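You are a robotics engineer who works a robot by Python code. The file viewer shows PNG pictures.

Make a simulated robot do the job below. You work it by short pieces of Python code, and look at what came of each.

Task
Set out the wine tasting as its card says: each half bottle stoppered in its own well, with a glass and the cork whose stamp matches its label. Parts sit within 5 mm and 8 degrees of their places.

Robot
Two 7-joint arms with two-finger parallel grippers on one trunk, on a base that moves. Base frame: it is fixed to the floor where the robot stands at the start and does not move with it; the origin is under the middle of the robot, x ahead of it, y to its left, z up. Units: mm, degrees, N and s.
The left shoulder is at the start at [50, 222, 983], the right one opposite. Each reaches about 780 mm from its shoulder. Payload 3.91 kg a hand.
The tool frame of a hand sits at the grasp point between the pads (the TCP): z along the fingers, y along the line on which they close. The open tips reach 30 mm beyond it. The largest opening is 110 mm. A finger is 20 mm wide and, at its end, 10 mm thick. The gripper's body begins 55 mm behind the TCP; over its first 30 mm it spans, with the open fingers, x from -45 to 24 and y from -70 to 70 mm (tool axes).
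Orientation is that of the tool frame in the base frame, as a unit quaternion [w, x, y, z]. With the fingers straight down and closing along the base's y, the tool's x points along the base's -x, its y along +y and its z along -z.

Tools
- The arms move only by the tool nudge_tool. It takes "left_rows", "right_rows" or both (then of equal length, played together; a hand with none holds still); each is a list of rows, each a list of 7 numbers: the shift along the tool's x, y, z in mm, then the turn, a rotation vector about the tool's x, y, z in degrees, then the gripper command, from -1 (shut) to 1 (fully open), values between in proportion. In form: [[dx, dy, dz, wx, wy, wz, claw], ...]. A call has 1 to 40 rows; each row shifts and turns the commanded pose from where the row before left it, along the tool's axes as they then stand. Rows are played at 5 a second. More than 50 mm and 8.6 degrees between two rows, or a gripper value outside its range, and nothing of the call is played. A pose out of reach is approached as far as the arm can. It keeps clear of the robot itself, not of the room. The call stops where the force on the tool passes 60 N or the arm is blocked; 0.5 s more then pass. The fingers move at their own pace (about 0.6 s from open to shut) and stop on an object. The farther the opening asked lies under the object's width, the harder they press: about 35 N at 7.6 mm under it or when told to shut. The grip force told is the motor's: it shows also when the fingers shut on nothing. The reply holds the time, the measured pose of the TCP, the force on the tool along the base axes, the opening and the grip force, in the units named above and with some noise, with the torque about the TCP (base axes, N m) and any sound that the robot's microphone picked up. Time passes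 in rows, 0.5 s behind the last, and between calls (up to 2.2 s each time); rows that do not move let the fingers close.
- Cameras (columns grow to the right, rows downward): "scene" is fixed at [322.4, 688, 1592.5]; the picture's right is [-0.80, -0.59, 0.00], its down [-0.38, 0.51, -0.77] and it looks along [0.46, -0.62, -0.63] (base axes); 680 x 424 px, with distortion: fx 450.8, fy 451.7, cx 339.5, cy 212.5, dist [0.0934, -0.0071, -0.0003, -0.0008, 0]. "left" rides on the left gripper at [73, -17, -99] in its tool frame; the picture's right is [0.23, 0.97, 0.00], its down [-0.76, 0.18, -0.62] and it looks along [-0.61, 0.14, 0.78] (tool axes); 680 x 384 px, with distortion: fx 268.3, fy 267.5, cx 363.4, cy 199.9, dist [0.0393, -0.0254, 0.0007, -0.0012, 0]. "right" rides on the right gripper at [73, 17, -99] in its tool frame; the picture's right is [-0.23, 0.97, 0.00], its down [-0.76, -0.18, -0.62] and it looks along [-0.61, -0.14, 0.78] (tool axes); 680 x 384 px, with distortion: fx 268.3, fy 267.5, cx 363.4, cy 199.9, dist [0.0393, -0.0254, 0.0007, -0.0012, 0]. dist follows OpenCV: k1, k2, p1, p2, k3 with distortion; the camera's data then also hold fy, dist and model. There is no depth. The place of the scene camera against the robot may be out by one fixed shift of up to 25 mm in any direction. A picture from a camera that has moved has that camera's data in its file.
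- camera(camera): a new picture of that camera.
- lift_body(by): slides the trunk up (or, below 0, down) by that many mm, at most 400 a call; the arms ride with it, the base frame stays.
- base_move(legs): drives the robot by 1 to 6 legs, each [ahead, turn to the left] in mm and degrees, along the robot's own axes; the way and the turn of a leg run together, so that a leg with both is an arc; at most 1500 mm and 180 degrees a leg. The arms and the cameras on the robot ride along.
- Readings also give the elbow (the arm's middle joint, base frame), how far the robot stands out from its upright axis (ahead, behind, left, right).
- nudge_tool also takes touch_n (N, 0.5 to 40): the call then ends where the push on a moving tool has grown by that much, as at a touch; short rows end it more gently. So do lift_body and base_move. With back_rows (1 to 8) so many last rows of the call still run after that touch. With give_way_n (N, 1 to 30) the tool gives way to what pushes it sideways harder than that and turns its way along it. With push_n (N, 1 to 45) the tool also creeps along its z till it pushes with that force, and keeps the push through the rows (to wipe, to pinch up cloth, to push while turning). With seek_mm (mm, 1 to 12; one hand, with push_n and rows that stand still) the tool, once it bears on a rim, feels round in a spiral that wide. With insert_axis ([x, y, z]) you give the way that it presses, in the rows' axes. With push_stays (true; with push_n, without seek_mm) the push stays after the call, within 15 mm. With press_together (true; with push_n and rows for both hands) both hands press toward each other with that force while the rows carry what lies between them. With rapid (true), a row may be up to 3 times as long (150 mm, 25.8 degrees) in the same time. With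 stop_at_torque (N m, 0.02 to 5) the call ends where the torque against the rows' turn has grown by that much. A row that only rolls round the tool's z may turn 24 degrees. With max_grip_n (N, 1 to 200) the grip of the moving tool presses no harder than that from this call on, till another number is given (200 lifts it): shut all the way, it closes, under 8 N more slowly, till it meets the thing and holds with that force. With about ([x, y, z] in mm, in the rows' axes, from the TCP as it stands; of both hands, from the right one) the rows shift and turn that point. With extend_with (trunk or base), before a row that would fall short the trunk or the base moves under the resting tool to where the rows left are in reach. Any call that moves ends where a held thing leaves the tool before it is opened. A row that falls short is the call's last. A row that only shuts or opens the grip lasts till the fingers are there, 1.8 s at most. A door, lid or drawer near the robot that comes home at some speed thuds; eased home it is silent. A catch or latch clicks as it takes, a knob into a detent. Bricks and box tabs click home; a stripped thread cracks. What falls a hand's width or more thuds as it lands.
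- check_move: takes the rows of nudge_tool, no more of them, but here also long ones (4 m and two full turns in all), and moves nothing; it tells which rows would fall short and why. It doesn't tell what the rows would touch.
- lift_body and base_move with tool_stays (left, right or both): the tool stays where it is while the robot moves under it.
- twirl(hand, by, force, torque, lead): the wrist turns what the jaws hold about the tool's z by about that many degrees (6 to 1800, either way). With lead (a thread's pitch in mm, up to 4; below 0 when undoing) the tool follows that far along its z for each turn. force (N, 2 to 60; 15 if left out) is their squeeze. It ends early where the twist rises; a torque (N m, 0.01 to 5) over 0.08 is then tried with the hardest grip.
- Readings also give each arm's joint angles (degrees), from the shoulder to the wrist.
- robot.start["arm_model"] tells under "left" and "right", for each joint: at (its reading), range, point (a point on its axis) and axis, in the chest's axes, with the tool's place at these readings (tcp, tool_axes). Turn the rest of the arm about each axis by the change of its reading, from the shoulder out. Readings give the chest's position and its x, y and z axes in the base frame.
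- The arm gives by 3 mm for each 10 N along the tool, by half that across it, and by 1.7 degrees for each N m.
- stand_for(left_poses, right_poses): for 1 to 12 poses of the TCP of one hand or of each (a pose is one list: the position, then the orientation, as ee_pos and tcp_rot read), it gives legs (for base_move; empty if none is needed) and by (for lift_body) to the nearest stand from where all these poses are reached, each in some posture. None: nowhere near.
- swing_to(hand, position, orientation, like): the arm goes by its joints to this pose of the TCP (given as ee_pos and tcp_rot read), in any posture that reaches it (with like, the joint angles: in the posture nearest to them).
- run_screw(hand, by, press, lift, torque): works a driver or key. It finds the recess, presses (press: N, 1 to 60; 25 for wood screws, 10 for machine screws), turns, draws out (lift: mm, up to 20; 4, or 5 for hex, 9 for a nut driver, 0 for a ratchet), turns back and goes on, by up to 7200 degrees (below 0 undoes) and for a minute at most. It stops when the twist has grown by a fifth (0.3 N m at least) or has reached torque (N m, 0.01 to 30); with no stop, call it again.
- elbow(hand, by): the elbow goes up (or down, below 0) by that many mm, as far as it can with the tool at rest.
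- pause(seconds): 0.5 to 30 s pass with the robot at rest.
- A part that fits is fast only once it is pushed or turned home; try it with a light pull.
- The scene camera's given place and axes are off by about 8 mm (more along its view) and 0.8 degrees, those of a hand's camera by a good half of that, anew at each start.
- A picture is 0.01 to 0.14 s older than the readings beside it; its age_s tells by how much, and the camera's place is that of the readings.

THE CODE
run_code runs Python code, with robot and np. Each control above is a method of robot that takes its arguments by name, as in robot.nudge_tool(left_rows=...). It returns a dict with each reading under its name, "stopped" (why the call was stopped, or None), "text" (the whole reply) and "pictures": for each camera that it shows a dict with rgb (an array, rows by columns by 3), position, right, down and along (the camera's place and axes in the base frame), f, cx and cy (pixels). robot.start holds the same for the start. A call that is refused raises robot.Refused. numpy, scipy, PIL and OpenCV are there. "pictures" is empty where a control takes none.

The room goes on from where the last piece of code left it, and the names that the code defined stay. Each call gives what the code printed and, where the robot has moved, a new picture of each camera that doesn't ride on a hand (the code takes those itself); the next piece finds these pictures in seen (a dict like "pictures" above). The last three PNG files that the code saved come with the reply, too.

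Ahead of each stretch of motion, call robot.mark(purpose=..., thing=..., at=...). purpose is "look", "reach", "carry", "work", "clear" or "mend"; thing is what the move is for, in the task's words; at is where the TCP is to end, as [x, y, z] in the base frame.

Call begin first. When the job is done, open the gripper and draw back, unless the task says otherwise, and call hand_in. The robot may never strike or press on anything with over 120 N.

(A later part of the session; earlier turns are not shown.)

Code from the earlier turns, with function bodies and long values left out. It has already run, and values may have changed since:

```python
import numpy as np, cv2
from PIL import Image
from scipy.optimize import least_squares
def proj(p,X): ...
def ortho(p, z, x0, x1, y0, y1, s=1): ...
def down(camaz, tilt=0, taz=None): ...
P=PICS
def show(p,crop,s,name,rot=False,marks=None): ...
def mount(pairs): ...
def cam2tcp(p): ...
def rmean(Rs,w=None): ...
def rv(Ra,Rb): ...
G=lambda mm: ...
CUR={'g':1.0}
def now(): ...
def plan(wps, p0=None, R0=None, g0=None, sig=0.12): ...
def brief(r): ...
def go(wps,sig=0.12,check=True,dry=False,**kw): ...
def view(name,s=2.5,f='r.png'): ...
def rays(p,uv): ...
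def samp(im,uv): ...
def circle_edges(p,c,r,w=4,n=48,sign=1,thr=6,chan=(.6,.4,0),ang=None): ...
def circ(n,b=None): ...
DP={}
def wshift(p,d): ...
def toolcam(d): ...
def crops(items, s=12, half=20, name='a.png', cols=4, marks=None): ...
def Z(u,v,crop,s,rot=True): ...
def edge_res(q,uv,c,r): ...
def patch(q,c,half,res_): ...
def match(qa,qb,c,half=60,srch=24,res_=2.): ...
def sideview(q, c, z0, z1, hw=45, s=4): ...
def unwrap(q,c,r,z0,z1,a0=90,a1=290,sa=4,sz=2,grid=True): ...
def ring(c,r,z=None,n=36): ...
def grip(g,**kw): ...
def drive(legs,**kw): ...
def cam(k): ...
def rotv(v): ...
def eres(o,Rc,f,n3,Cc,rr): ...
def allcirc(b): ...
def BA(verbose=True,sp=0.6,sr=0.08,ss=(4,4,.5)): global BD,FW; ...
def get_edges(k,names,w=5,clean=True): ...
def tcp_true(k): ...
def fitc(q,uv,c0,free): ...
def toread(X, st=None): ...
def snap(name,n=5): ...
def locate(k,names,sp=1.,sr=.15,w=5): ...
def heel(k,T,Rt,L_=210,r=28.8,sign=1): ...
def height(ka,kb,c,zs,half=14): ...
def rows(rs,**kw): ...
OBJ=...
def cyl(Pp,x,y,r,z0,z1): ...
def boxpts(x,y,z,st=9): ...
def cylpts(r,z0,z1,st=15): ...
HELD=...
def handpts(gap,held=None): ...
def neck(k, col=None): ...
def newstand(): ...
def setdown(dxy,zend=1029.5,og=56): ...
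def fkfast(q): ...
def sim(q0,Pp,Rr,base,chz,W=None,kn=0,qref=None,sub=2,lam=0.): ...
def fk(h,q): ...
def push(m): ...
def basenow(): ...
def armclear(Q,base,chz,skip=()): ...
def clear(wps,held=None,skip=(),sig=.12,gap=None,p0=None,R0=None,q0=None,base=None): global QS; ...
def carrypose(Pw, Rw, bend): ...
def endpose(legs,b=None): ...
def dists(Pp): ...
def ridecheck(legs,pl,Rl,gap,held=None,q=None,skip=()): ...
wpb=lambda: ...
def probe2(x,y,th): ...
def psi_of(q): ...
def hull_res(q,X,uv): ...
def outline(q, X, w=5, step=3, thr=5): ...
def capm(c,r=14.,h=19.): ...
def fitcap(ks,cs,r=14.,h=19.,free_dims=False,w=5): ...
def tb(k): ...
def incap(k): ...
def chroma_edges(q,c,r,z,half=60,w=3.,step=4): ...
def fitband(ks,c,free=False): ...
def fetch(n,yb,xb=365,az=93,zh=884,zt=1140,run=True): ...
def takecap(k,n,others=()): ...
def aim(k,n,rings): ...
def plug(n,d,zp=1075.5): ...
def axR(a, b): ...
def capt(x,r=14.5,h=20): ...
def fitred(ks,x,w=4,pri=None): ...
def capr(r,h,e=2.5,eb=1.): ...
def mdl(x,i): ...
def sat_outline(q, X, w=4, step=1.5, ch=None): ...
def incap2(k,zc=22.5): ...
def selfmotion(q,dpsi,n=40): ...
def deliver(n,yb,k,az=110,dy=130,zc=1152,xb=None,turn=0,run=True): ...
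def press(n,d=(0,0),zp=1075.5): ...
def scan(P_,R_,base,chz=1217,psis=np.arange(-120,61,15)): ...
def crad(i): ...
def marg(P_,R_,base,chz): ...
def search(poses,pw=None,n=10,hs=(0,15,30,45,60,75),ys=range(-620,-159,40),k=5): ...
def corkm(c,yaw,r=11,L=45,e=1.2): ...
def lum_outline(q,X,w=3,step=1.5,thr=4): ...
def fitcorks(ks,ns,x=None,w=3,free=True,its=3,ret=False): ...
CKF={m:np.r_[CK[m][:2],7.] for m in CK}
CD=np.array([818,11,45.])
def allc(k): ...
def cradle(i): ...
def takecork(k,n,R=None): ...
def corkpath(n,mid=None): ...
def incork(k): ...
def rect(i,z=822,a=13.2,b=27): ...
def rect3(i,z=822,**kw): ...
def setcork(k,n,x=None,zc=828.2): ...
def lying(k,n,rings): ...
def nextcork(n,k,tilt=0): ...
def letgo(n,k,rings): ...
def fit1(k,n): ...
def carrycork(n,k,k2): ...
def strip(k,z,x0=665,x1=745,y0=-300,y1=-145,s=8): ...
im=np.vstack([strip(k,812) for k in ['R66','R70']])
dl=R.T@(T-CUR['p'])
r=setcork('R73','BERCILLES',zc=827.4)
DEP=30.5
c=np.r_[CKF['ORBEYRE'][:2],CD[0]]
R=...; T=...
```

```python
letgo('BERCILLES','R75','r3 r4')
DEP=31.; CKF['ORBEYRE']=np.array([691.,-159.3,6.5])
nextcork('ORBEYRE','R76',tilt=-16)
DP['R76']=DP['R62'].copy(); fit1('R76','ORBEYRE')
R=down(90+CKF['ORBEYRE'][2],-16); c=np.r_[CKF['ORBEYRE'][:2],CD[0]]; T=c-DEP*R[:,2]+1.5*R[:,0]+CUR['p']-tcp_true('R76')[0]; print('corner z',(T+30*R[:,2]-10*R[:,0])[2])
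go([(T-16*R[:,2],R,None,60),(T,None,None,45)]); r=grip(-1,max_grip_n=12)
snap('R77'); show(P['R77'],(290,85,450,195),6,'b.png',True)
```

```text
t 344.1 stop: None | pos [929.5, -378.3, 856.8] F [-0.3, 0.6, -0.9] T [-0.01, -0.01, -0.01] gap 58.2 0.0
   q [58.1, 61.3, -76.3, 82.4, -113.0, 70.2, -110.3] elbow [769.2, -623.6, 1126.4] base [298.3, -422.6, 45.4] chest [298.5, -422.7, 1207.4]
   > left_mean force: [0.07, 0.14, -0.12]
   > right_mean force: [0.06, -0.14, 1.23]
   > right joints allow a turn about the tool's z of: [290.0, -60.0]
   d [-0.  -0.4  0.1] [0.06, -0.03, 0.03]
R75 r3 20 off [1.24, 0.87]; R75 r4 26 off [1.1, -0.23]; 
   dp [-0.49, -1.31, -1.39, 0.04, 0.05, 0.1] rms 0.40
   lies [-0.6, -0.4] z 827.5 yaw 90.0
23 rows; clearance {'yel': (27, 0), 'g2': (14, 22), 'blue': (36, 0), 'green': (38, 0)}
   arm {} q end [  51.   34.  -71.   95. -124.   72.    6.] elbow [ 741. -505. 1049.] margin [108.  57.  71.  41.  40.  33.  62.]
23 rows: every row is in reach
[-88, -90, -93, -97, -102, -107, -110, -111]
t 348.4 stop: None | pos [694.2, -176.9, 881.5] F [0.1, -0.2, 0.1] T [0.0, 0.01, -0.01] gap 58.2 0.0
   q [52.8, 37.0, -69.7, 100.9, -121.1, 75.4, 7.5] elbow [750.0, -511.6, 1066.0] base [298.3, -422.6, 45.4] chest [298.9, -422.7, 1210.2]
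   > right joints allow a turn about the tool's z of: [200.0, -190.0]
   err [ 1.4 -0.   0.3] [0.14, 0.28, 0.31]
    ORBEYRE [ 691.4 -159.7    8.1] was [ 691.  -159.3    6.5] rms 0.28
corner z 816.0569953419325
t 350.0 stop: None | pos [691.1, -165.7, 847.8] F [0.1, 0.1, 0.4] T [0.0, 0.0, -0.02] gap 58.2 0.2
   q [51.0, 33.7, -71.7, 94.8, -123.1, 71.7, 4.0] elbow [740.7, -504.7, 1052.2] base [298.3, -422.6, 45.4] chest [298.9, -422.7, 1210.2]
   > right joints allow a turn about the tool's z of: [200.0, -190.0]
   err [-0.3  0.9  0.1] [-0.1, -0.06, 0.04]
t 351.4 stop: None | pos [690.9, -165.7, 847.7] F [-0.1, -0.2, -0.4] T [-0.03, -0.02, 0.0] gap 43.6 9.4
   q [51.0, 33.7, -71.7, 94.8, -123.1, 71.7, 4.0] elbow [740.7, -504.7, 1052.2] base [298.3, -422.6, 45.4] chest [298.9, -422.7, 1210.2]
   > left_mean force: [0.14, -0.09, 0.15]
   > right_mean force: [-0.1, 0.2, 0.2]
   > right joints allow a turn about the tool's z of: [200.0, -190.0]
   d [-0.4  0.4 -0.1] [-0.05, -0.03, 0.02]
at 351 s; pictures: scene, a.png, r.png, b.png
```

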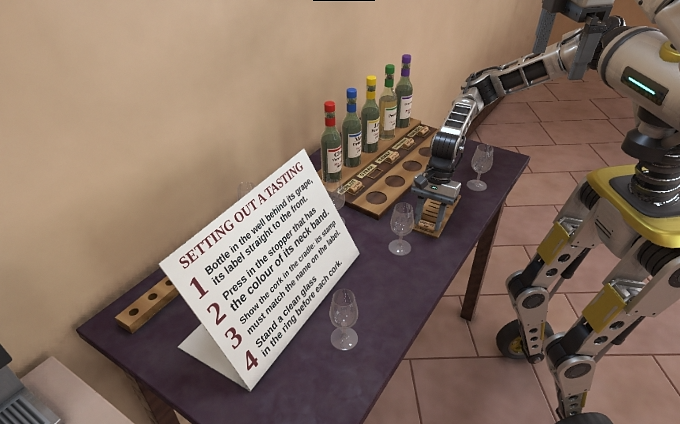

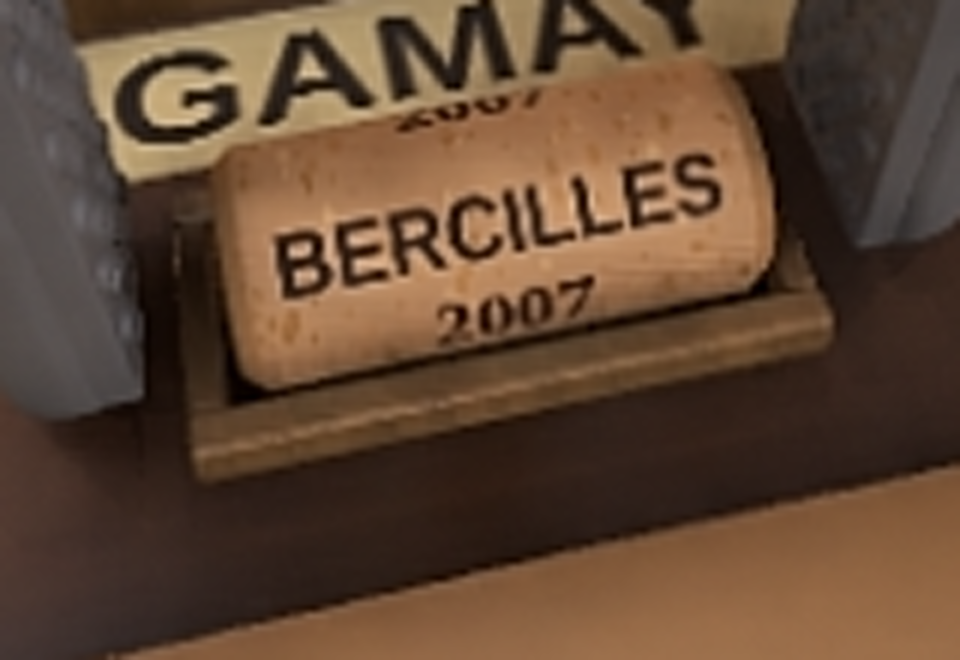

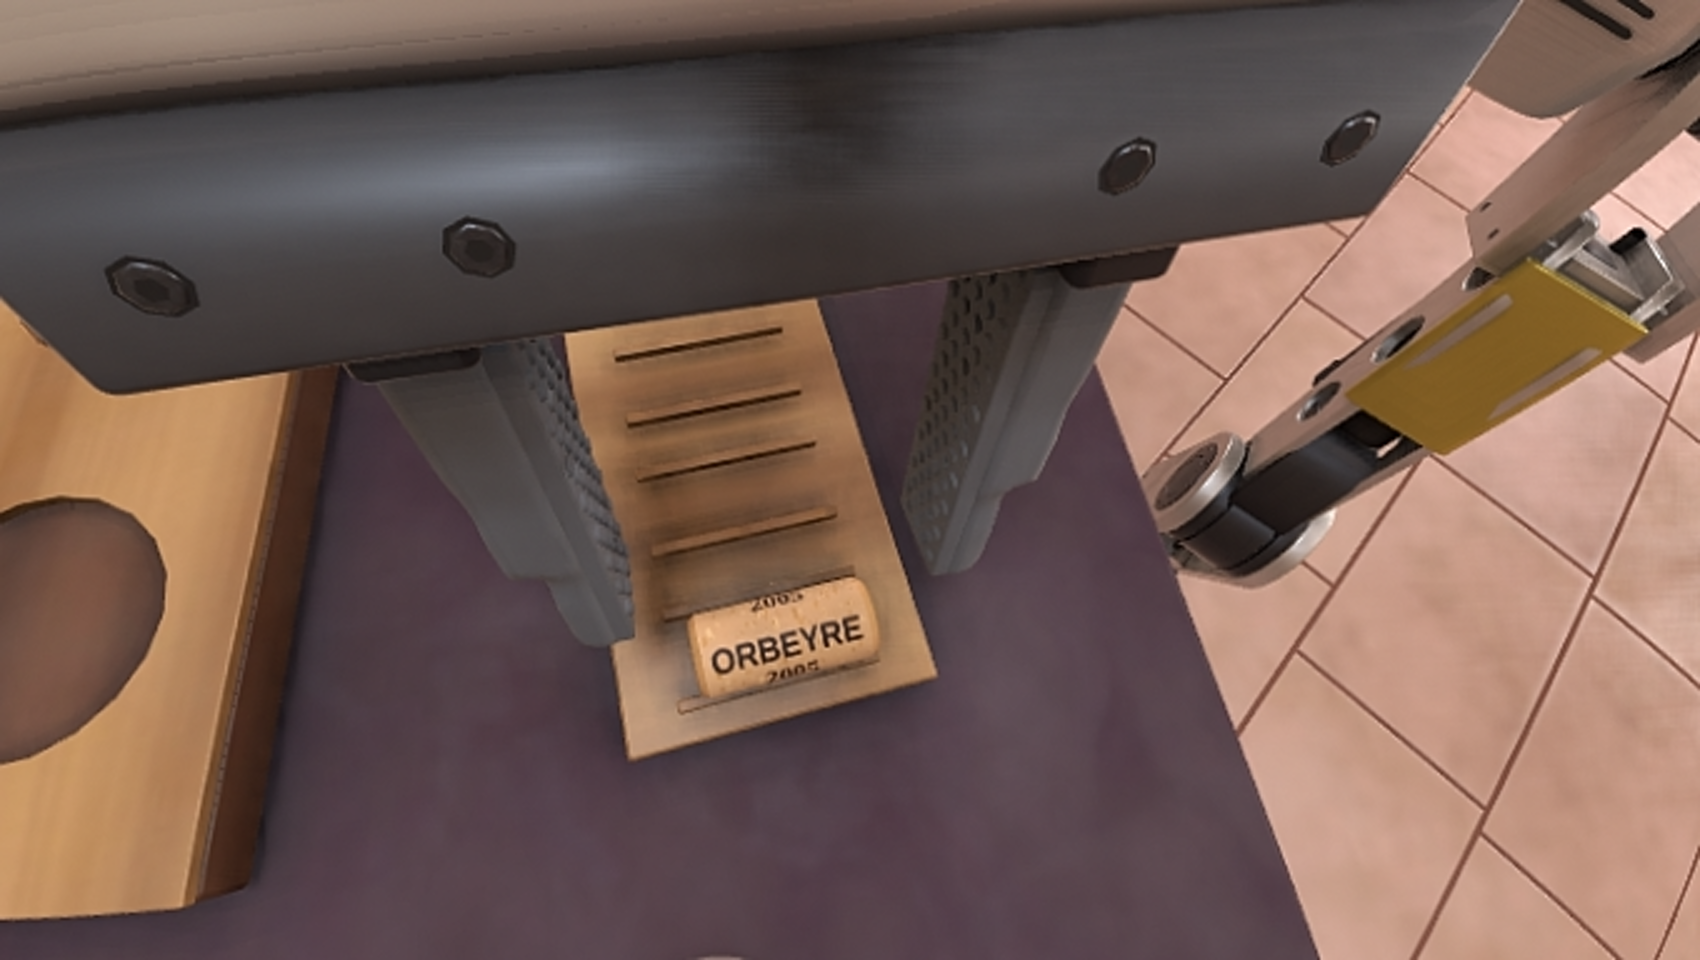

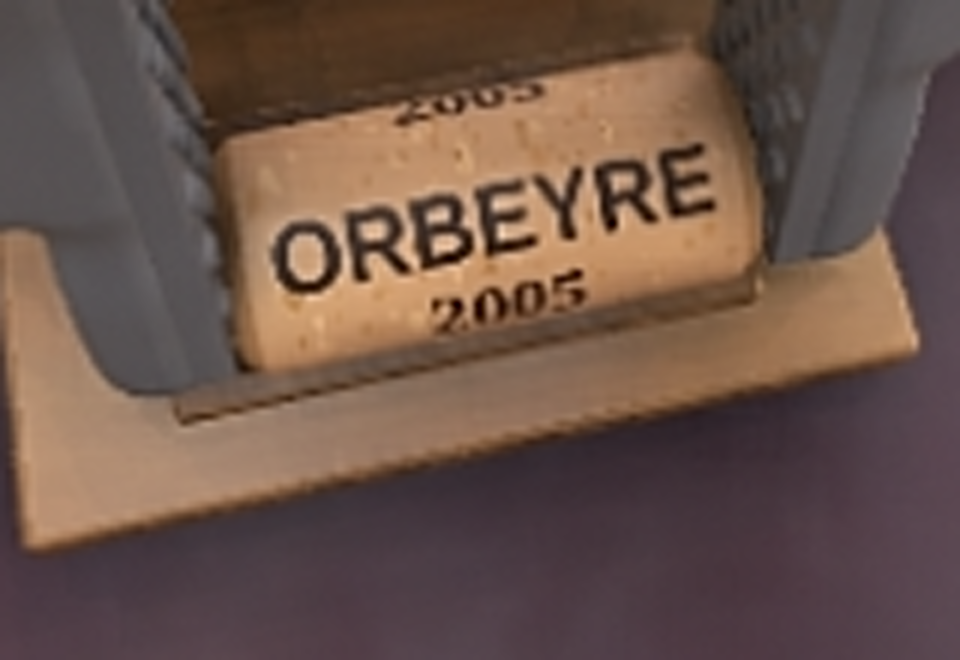

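```python
n='ORBEYRE'
wp,h=corkpath(n); full=wp+[(h-[0,0,24],None,None,60)]; a=clear(full,'c',gap=44,sig=.14,skip=('top',)); go(full,sig=.14,dry=True)
assert a>8
robot.mark(purpose='carry',thing=n.capitalize()+' cork',at=[float(v) for v in h-[0,0,24]])
r=go(wp,sig=.14); snap('R78'); view('R78'); locate('R78','r2 r3',w=5); x=incork('R78')
show(P['_t'],(300,80,440,190),6,'a.png',True,proj(P['_t'],corkm(x[:3],x[3],*CD[1:])[::2]))
```

```text
22 rows; clearance {'yel': (39, 19), 'g2': (13, 0), 'blue': (27, 21), 'red': (38, 19)}
   arm {} q end [  65.   44.  -80.   68. -113.   73. -109.] elbow [ 775. -532. 1118.] margin [102.  57.  67.  46.  41.  32.  63.]
22 rows: every row is in reach
t 355.9 stop: None | pos [928.0, -279.8, 882.3] F [0.4, -0.7, -0.9] T [0.01, 0.0, 0.0] gap 43.4 10.7
   q [67.0, 45.8, -78.9, 70.3, -112.7, 76.0, -108.2] elbow [778.7, -539.0, 1126.4] base [298.2, -422.6, 45.4] chest [298.9, -422.7, 1210.2]
   > right joints allow a turn about the tool's z of: [290.0, -60.0]
   err [ 0.8 -0.1  0.1] [-0.14, 0.11, 0.02]
R78 r2 17 off [0.97, 1.17]; R78 r3 30 off [1.07, 0.57]; 
   dp [-0.58, -1.42, -0.65, 0.05, 0.05, -0.01] rms 0.36
   cork in tb [-0.86, 0.09, -29.27, 90.3]
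at 356 s; pictures: scene, r.png, a.png
```

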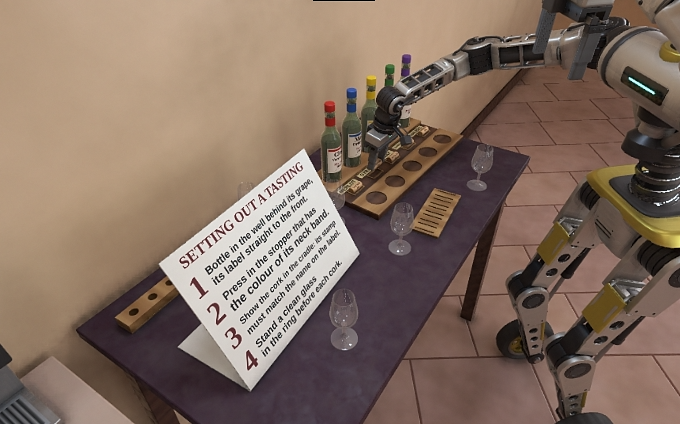

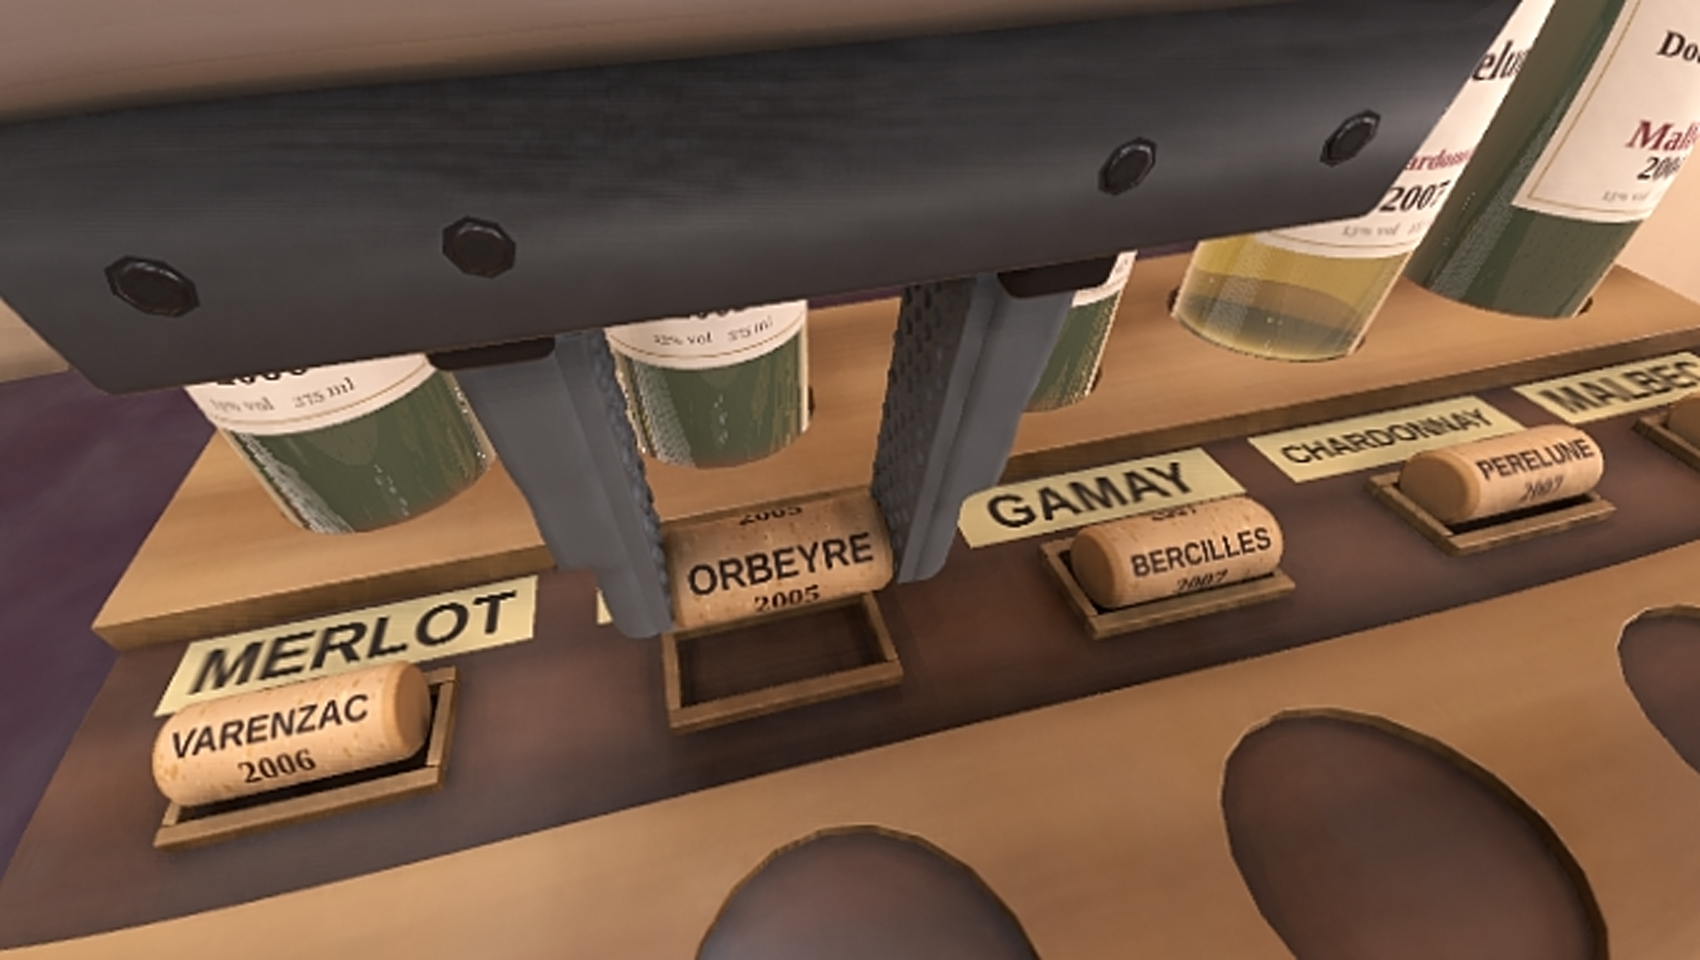

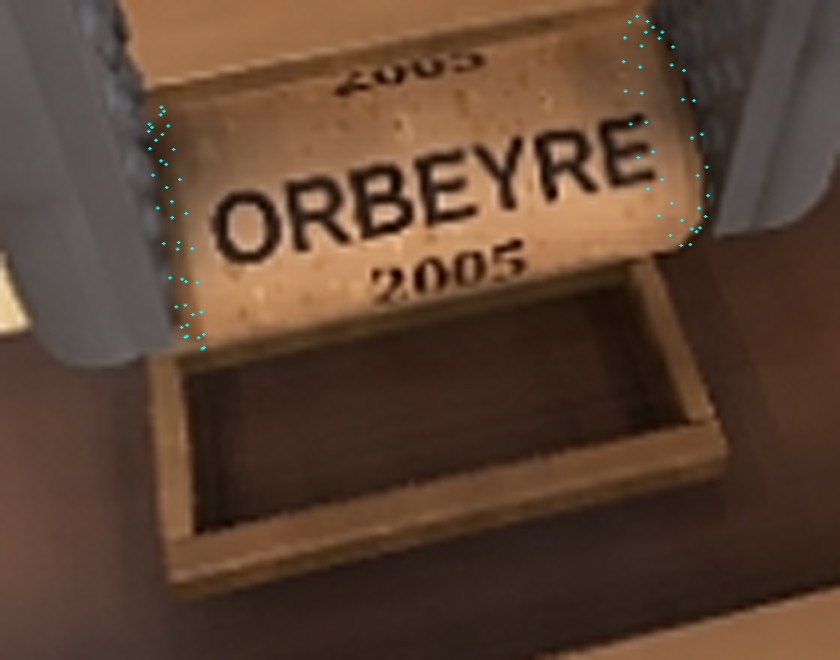

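```python
DEP=30.
r=setcork('R78','ORBEYRE',x=np.array([-1.2,.09,-30,90]),zc=827.4); print(r['right_ft_force']); snap('R79')
show(P['R79'],(300,90,440,190),6,'b.png',True)
T,Rt=locate('R79','r2 r3',w=5); c=T+Rt@[-1.2,-.09,30]; print(c-np.r_[cradle(2),828])
if np.abs(c-np.r_[cradle(2),828]).max()<1.8: letgo('ORBEYRE','R80','r2 r3'); view('R80')
```

```text
cork [ 933.1 -280.9  853. ] shift [ -0.3   1.7 -25.6] yaw 89.7
t 357.8 stop: None | pos [927.3, -278.1, 858.6] F [-0.7, -0.4, 0.2] T [-0.03, -0.02, 0.0] gap 43.4 9.9
   q [64.9, 44.0, -79.6, 67.2, -113.5, 72.9, -108.5] elbow [775.5, -529.2, 1117.7] base [298.2, -422.6, 45.4] chest [298.6, -422.8, 1210.2]
   > right joints allow a turn about the tool's z of: [290.0, -60.0]
   err [-0.3 -0.5  0.1] [-0.05, 0.03, 0.17]
[-0.7, -0.4, 0.2]
R79 r2 21 off [1.13, 1.43]; R79 r3 27 off [1.08, 1.0]; 
   dp [-0.75, -1.65, -0.53, 0.03, 0.05, 0.06] rms 0.44
[-0.3 -0.4 -0.5]
t 358.4 stop: None | pos [927.4, -278.0, 858.6] F [0.5, 0.0, -0.4] T [-0.02, -0.01, -0.01] gap 58.0 0.2
   q [64.9, 43.9, -79.6, 67.2, -113.5, 73.0, -108.5] elbow [777.5, -530.4, 1115.4] base [298.3, -422.6, 45.4] chest [298.8, -422.7, 1210.2]
   > left_mean force: [-0.14, -0.02, 0.26]
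   > right_mean force: [-0.24, 0.24, 0.25]
   > right joints allow a turn about the tool's z of: [290.0, -60.0]
   d [-0.1 -0.1  0. ] [-0.01, 0.02, 0.08]
R80 r2 21 off [0.95, 1.19]; R80 r3 27 off [0.87, 0.94]; 
   dp [-0.67, -1.31, -0.38, -0.0, 0.04, 0.04] rms 0.35
   lies [0.3, -0.3] z 827.6 yaw 89.7
at 358 s; pictures: scene, b.png, a.png, r.png
```

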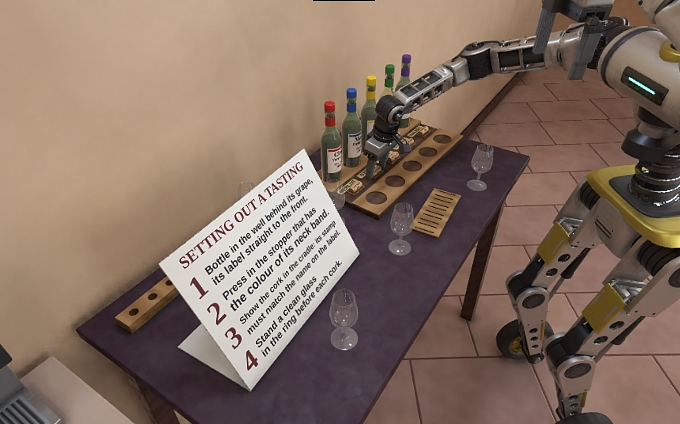

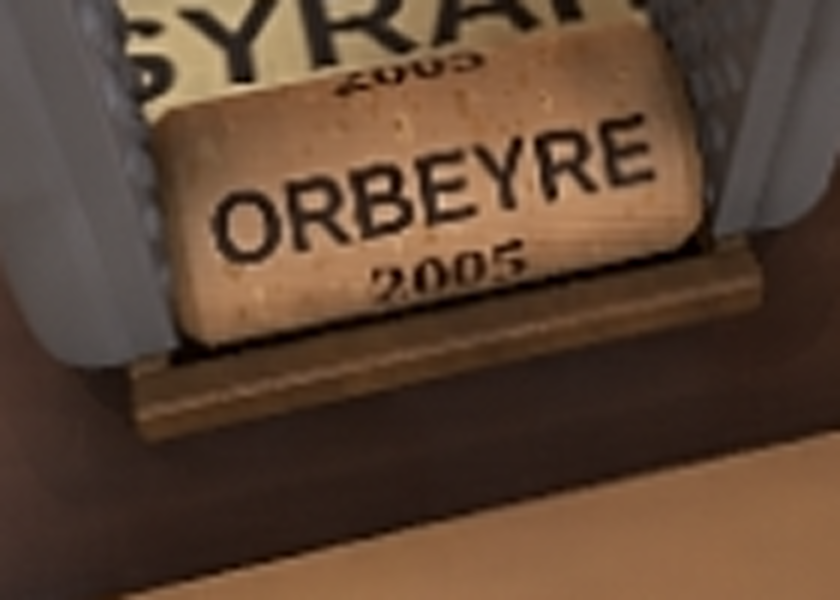

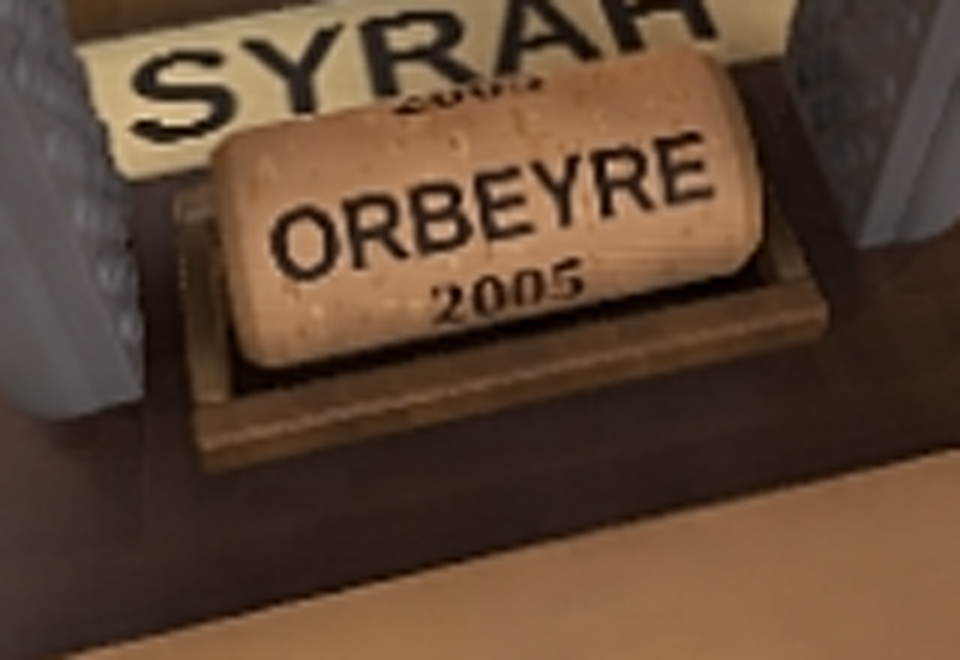

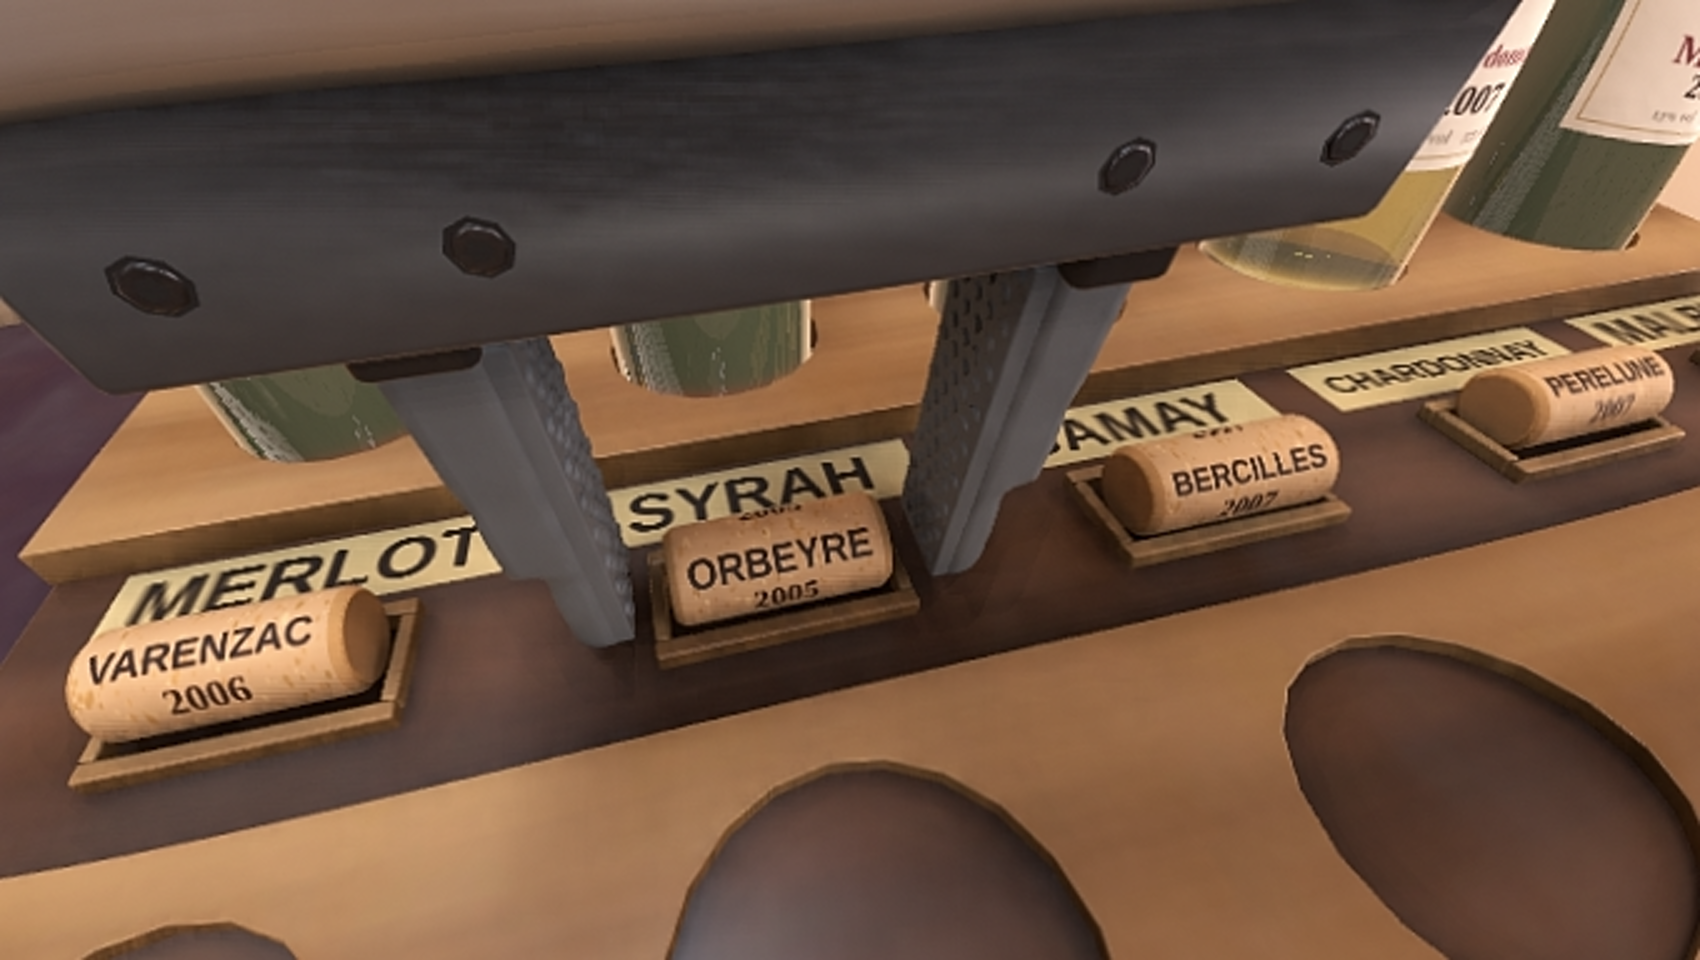

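```python
PS=np.arange(-130,-39,10); az=110
def gp(n,dz=0): return ([OBJ[n][1],OBJ[n][2],895+dz],down(az))
def rp(i,dz=0): return ([*circ('r%d'%i)[0][:2],915+dz],down(az))
b,chz=basenow()
for nm,p in [(n,gp(n,dz)) for n in ['g3','g2','g4','g1'] for dz in (0,75)]+[('r%d'%i,rp(i,dz)) for i in (5,2) for dz in (0,75)]: print(nm,p[0][2],marg(*p,b,1212).round().astype(int).tolist())
A=[gp('g3'),gp('g3',75),gp('g2'),gp('g2',75),gp('g4'),gp('g4',75),rp(5),rp(5,75),rp(3,75)]
print('g3 g2 g4'); search(A,None,6,hs=(15,30,45,60,75),ys=range(-460,-99,30));
print('+g1'); search(A+[gp('g1'),gp('g1',75)],None,5,hs=(15,30,45,60,75),ys=range(-400,20,30));
print('g1 r2 g5 r1'); PS=np.arange(-100,1,10); search([gp('g1'),gp('g1',75),gp('g5'),gp('g5',75),rp(2),rp(2,75),rp(1)],None,5,hs=(30,45,60,75,90),ys=range(-250,151,30),k=3);
```

```text
g3 895 [4, 6, 6, 6, 6, 6, 6, 2, 6, 6]
g3 970 [-9, -9, -9, -9, -9, -9, -9, -9, -9, -9]
g2 895 [21, 24, 28, 29, 29, 29, 27, 24, 15, 6]
g2 970 [12, 16, 20, 25, 30, 31, 30, 27, 18, 9]
g4 895 [-9, -9, -9, -9, -9, -9, -9, -9, -9, -9]
g4 970 [-9, -9, -9, -9, -9, -9, -9, -9, -9, -9]
g1 895 [-9, -9, -9, -9, -9, -9, -9, -9, -9, -9]
g1 970 [-9, -9, -9, -9, -9, -9, -9, -9, -9, -9]
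r5 915 [5, 12, 19, 27, 12, 27, 38, 38, 38, 32]
r5 990 [-9, 4, 11, 20, 28, 35, 35, 35, 29, 23]
r2 915 [11, 16, 22, 28, 35, 41, 31, 18, 6, -9]
r2 990 [2, 8, 14, 21, 28, 35, 28, 14, 5, 1]
g3 g2 g4
(19, 260, -100, 30, [-9, 4, 12, 16, 19, 16, 19, 15, -9, -9], 0)
(17, 300, -100, 15, [-9, 3, 12, 17, 17, 8, 17, 5, 5, -9], 0)
(16, 260, -130, 30, [-9, 3, 12, 11, 16, 16, 16, 1, 7, -9], 0)
(12, 300, -100, 30, [-9, 3, 9, 9, 12, 12, 12, 12, 4, -9], 0)
(12, 260, -160, 30, [-9, 3, 11, 12, 11, 12, 12, 12, 9, 1], 0)
(8, 300, -130, 30, [-9, 2, 8, 8, 8, 8, 8, 8, 7, -9], 0)
+g1
(15, 300, -70, 30, [-9, 3, 7, 7, 12, 14, 10, 10, 1, -9], 0)
(14, 260, -70, 30, [-9, 4, 12, 14, 14, 13, 12, 10, 2, -9], 0)
(13, 300, -40, 30, [-9, 4, 5, 5, 10, 12, 13, 8, -9, -9], 0)
(12, 300, -10, 30, [-9, 3, 5, 5, 9, 11, 12, 4, 2, -9], 0)
(7, 355, -10, 15, [-9, 3, 7, 7, 6, 5, 3, 0, -9, -9], 0)
g1 r2 g5 r1
(17, 355, 50, 45, [12, 16, 17, 17, 17, 10, -9, -9, -9, -9, -9], 0)
(16, 355, 80, 45, [11, 14, 15, 16, 16, 8, -9, -9, -9, -9, -9], 0)
(14, 355, 110, 45, [11, 13, 14, 14, 14, 5, -9, -9, -9, -9, -9], 0)
(9, 355, 20, 45, [9, 9, 9, 9, 9, 9, 2, -9, -9, -9, -9], 0)
(8, 355, 140, 45, [8, 8, 8, 8, 8, 2, -9, -9, -9, -9, -9], 0)
at 358 s; pictures: none, as the robot has not moved
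```

```python
PS=np.arange(-130,11,10)
def search2(poses,hs,xs,ys,n=6,k=3):
    out=[]
    for h in hs:
      for x in xs:
        for y in ys:
          M=np.array([marg(*p,(x,y,h),1215) for p in poses]); s=[np.convolve(m,np.ones(k)/k,'valid').max() for m in M]
          out.append((round(min(s)),x,y,h,np.round(s).astype(int).tolist()))
    for o in sorted(out,reverse=True)[:n]: print(o)
    return sorted(out,reverse=True)
B=[gp('g3'),gp('g3',70),rp(4),gp('g4'),gp('g1'),gp('g1',70),rp(2),gp('g5'),gp('g5',70),rp(1)]
o=search2(B,(30,38,45,52,60),(340,355,370),range(-100,101,25))
for p in B: print(np.round(p[0]),marg(*p,o[0][1:4],1215).round().astype(int).tolist())
print('without g5'); o2=search2(B[:7],(15,22,30,38,45),(300,330,355),range(-150,51,25))
```

```text
(5, 355, 100, 38, [12, 5, 29, 36, 27, 22, 32, 12, 24, 35])
(4, 370, 100, 38, [10, 4, 29, 34, 26, 21, 30, 27, 33, 32])
(4, 370, 75, 38, [11, 4, 32, 34, 30, 26, 30, 21, 30, 30])
(3, 370, 50, 38, [12, 3, 33, 35, 34, 31, 31, 12, 24, 28])
(2, 370, 75, 45, [8, 2, 24, 34, 25, 20, 24, 36, 33, 28])
(2, 355, 75, 45, [8, 2, 25, 38, 26, 21, 25, 27, 33, 30])
[ 668. -429.  895.] [10, 12, 4, -9, -9, -9, -9, -9, 3, 7, 11, 15, 9, -9, 10]
[ 668. -429.  965.] [2, 6, -9, -9, -9, -9, -9, -9, -9, 1, 4, 7, 6, -9, 7]
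[ 861. -479.  915.] [21, 25, 28, 30, 30, 28, 26, 25, 25, 26, 22, 18, 14, 9, 5]
[908. -46. 895.] [9, 15, 22, 29, 37, 42, 8, 19, 23, 23, 21, 14, 6, -9, -9]
[668. 239. 895.] [6, 13, 20, 27, 27, 27, 26, 17, 10, 3, -9, -9, -9, -9, -9]
[668. 239. 965.] [-9, 5, 13, 21, 22, 22, 22, 22, 14, 8, 2, -9, -9, -9, -9]
[ 862. -279.  915.] [8, 14, 17, 20, 24, 27, 30, 31, 32, 32, 30, 28, 25, 21, 10]
[1082.   94.  895.] [12, 12, 12, 12, 12, 12, 12, 12, 12, 9, -9, -9, -9, -9, -9]
[1082.   94.  965.] [20, 22, 24, 24, 24, 24, 24, 24, 13, 2, -9, -9, -9, -9, -9]
[ 862. -179.  915.] [5, 12, 19, 17, 22, 31, 35, 35, 35, 32, 28, 23, 17, 13, 14]
without g5
(24, 300, 50, 22, [32, 24, 32, 38, 29, 29, 35])
(24, 300, 25, 22, [32, 24, 39, 38, 25, 25, 35])
(20, 330, 50, 15, [36, 29, 38, 38, 20, 20, 35])
(20, 300, 50, 15, [39, 34, 24, 38, 20, 21, 36])
(19, 355, 50, 15, [32, 25, 39, 37, 19, 19, 35])
(19, 330, 50, 22, [28, 19, 40, 37, 28, 28, 35])
at 358 s; pictures: none, as the robot has not moved
```

```python
print(HELD['g'].min(0),HELD['g'].max(0))
GZ=895.
def ua(a): return np.array([np.cos(np.radians(a)),np.sin(np.radians(a)),0])
p=CUR['p']; g=np.array([*OBJ['g3'][1:3],GZ]); az=80; R=down(az); pre=g+46*ua(az)+[0,0,18]
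wp=[(p+[-3,0,28],None,None,80),(p+[-30,0,62],None,G(64),150),(g+100*ua(az-15)+[0,0,30],R,G(78),200),(pre,None,None,110)]
a=clear(wp+[(g,None,None,60)],sig=.14,skip=('top',)); print([round(psi_of(q)) for q in QS[::3]]); go(wp+[(g,None,None,60),(g+[4,0,20],None,None,60),(g+[40,-20,40],None,None,60)],sig=.14,dry=True)
```

```text
[-29. -29. -40.] [29. 29. 92.]
27 rows; clearance {'yel': (40, 0), 'g3': (10, 24), 'blue': (27, 0), 'red': (38, 0)}
   arm {} q end [  44.   77.  -74.  139. -119.   78.   28.] elbow [ 739. -700. 1153.] margin [101.  67.  67.   5.  45.  24.  64.]
[-94, -94, -96, -97, -98, -99, -99, -96, -90, -87]
32 rows: every row is in reach
at 358 s; pictures: scene
```

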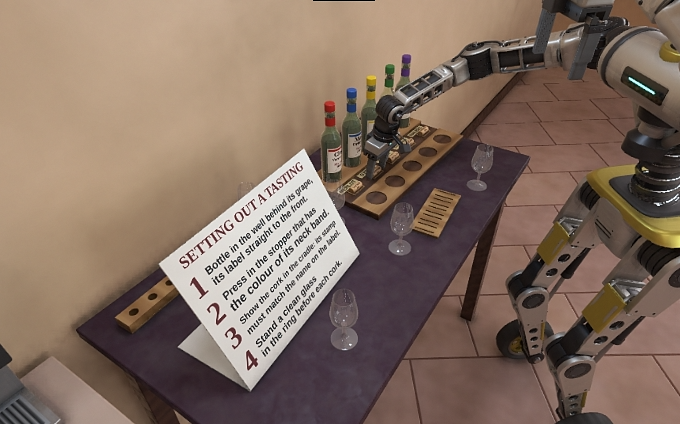

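```python
robot.mark(purpose='reach',thing='glass',at=[float(v) for v in g])
r=go(wp,sig=.14); snap('R81'); view('R81'); print('psi',psi_of(r['right_joint angles']))
def gprof(c):
    return np.vstack([ring(c,28.7,c[2],48),ring(c,20.5,c[2]+131,48),ring(c,28.7,c[2]+82,48)])
show(P['R81'],(280,0,460,150),6,'a.png',True,proj(cam('R81'),gprof(np.array([*OBJ['g3'][1:3],798]))))
```

```text
t 363.1 stop: None | pos [676.5, -383.4, 911.8] F [0.0, -0.6, -0.5] T [0.02, -0.01, 0.03] gap 77.8 0.1
   q [49.3, 68.1, -71.7, 133.6, -114.4, 85.6, 29.1] elbow [755.9, -660.3, 1131.9] base [298.3, -422.6, 45.4] chest [298.5, -421.3, 1211.5]
   > right joints allow a turn about the tool's z of: [140.0, -200.0]
   err [ 0.7  0.2 -0.5] [-0.23, 0.23, -0.24]
psi -94.90017635960945
at 363 s; pictures: scene, r.png, a.png
```

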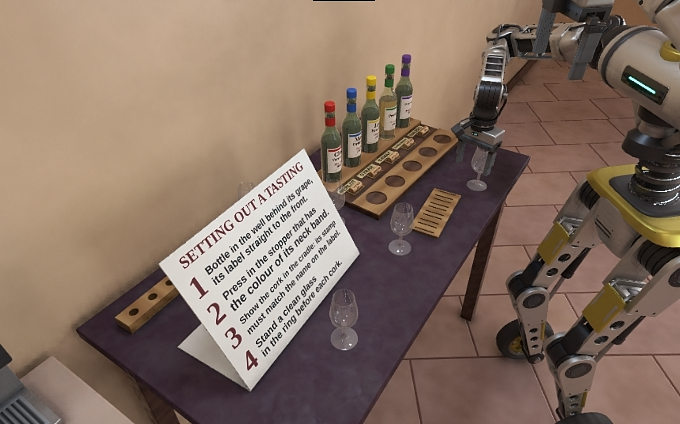

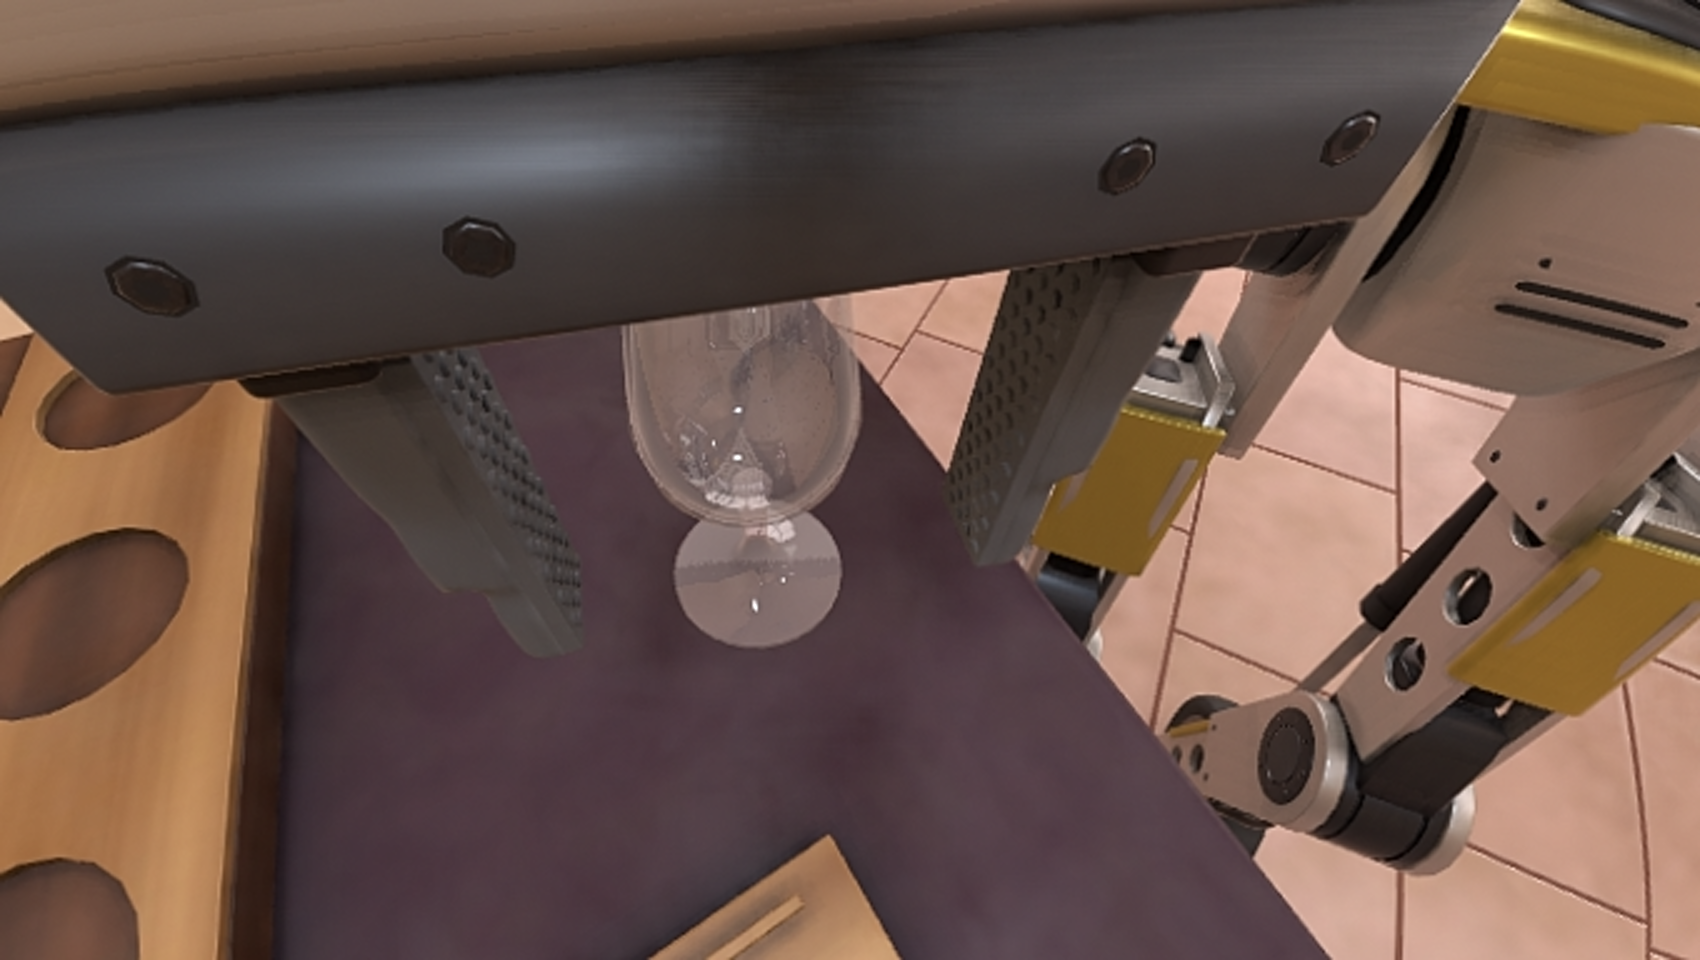

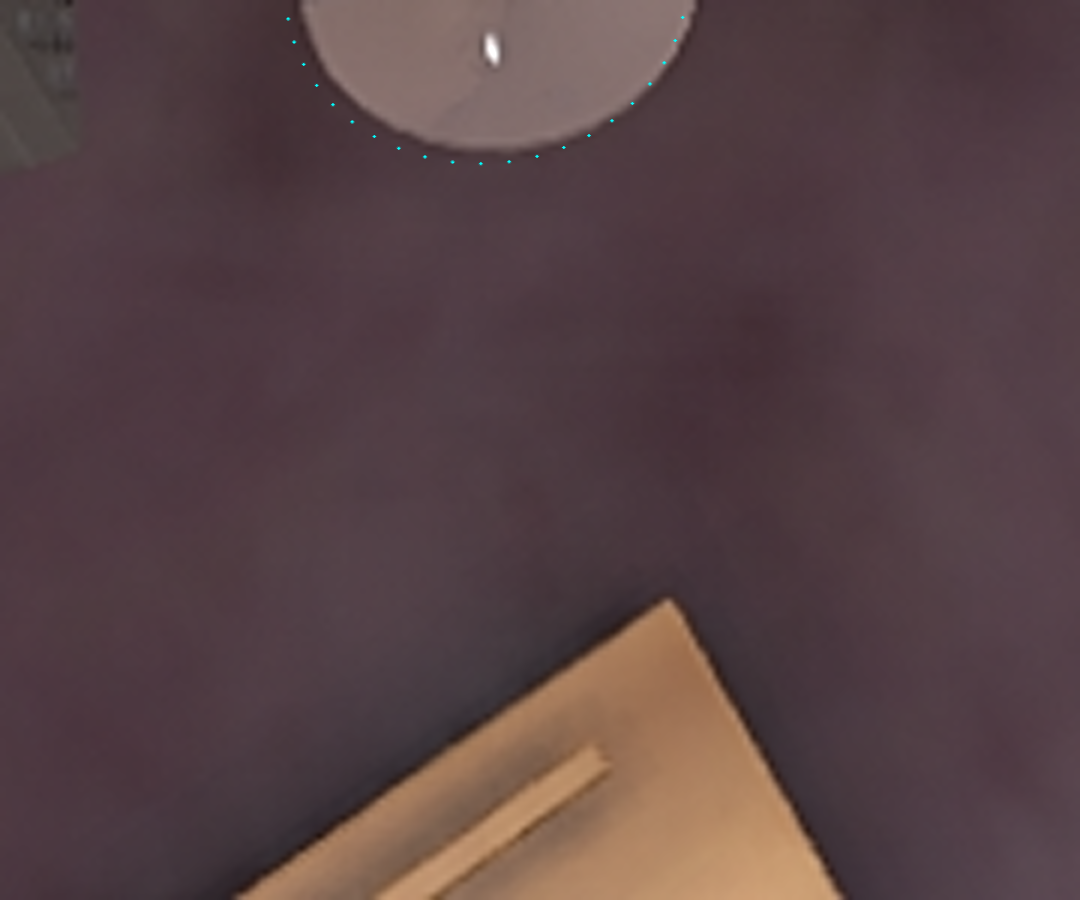

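```python
locate('R81','r4',w=4)
def footm(x): return ring(np.r_[x[:2],x[2]],x[3],x[2],64)
def fitfoot(ks,c,z=799.,r=28.5,free=False,w=5,cams=None,sector=None):
    x=np.r_[c[:2],z,r]; Qs=cams or {k:cam(k) for k in ks}; n=4 if free else 2
    for it in range(3):
        E={k:outline(q,footm(x),w=w if it==0 else 2.5,step=1.5,thr=3) for k,q in Qs.items()}
        s=least_squares(lambda v:np.concatenate([hull_res(Qs[k],footm(np.r_[v,x[n:]]),e)/.4 for k,e in E.items()]),x[:n],loss='cauchy'); x[:n]=s.x
    print('   foot',x.round(2).tolist(),'rms %.2f'%(.4*np.sqrt(np.median(s.fun**2))),[len(e) for e in E.values()]); return x
x=fitfoot(['R81','R55','R56','R48','R47'],[666,-430],free=True); FZ,FR=x[2],x[3]
x=fitfoot(['R81'],x,FZ,FR); OBJ['g3'][1:3]=list(x[:2])
c=np.r_[x[:2],798]
show(P['R81'],(315,110,455,280),6,'a.png',True,proj(cam('R81'),np.vstack([footm(x),ring(c,28.7,880,48),ring(c,27.5,895,48),ring(c,26.5,868,48)])))
q=cam('R56'); u=proj(q,[c+[0,0,65]])[0].astype(int)
show(P['R56'],(u[0]-55,u[1]-50,u[0]+55,u[1]+50),8,'b.png',True,proj(q,np.vstack([footm(x),ring(c,28.7,880,48),ring(c,20.5,929,48)])))
```

```text
R81 r4 30 off [-2.61, -0.01]; 
   dp [1.97, 0.07, 0.2, 0.01, -0.07, 0.07] rms 0.18
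   foot [668.15, -429.13, 799.48, 28.85] rms 0.13 [128, 62, 69, 69, 60]
   foot [668.09, -429.13, 799.48, 28.85] rms 0.12 [128]
at 363 s; pictures: a.png, b.png
```

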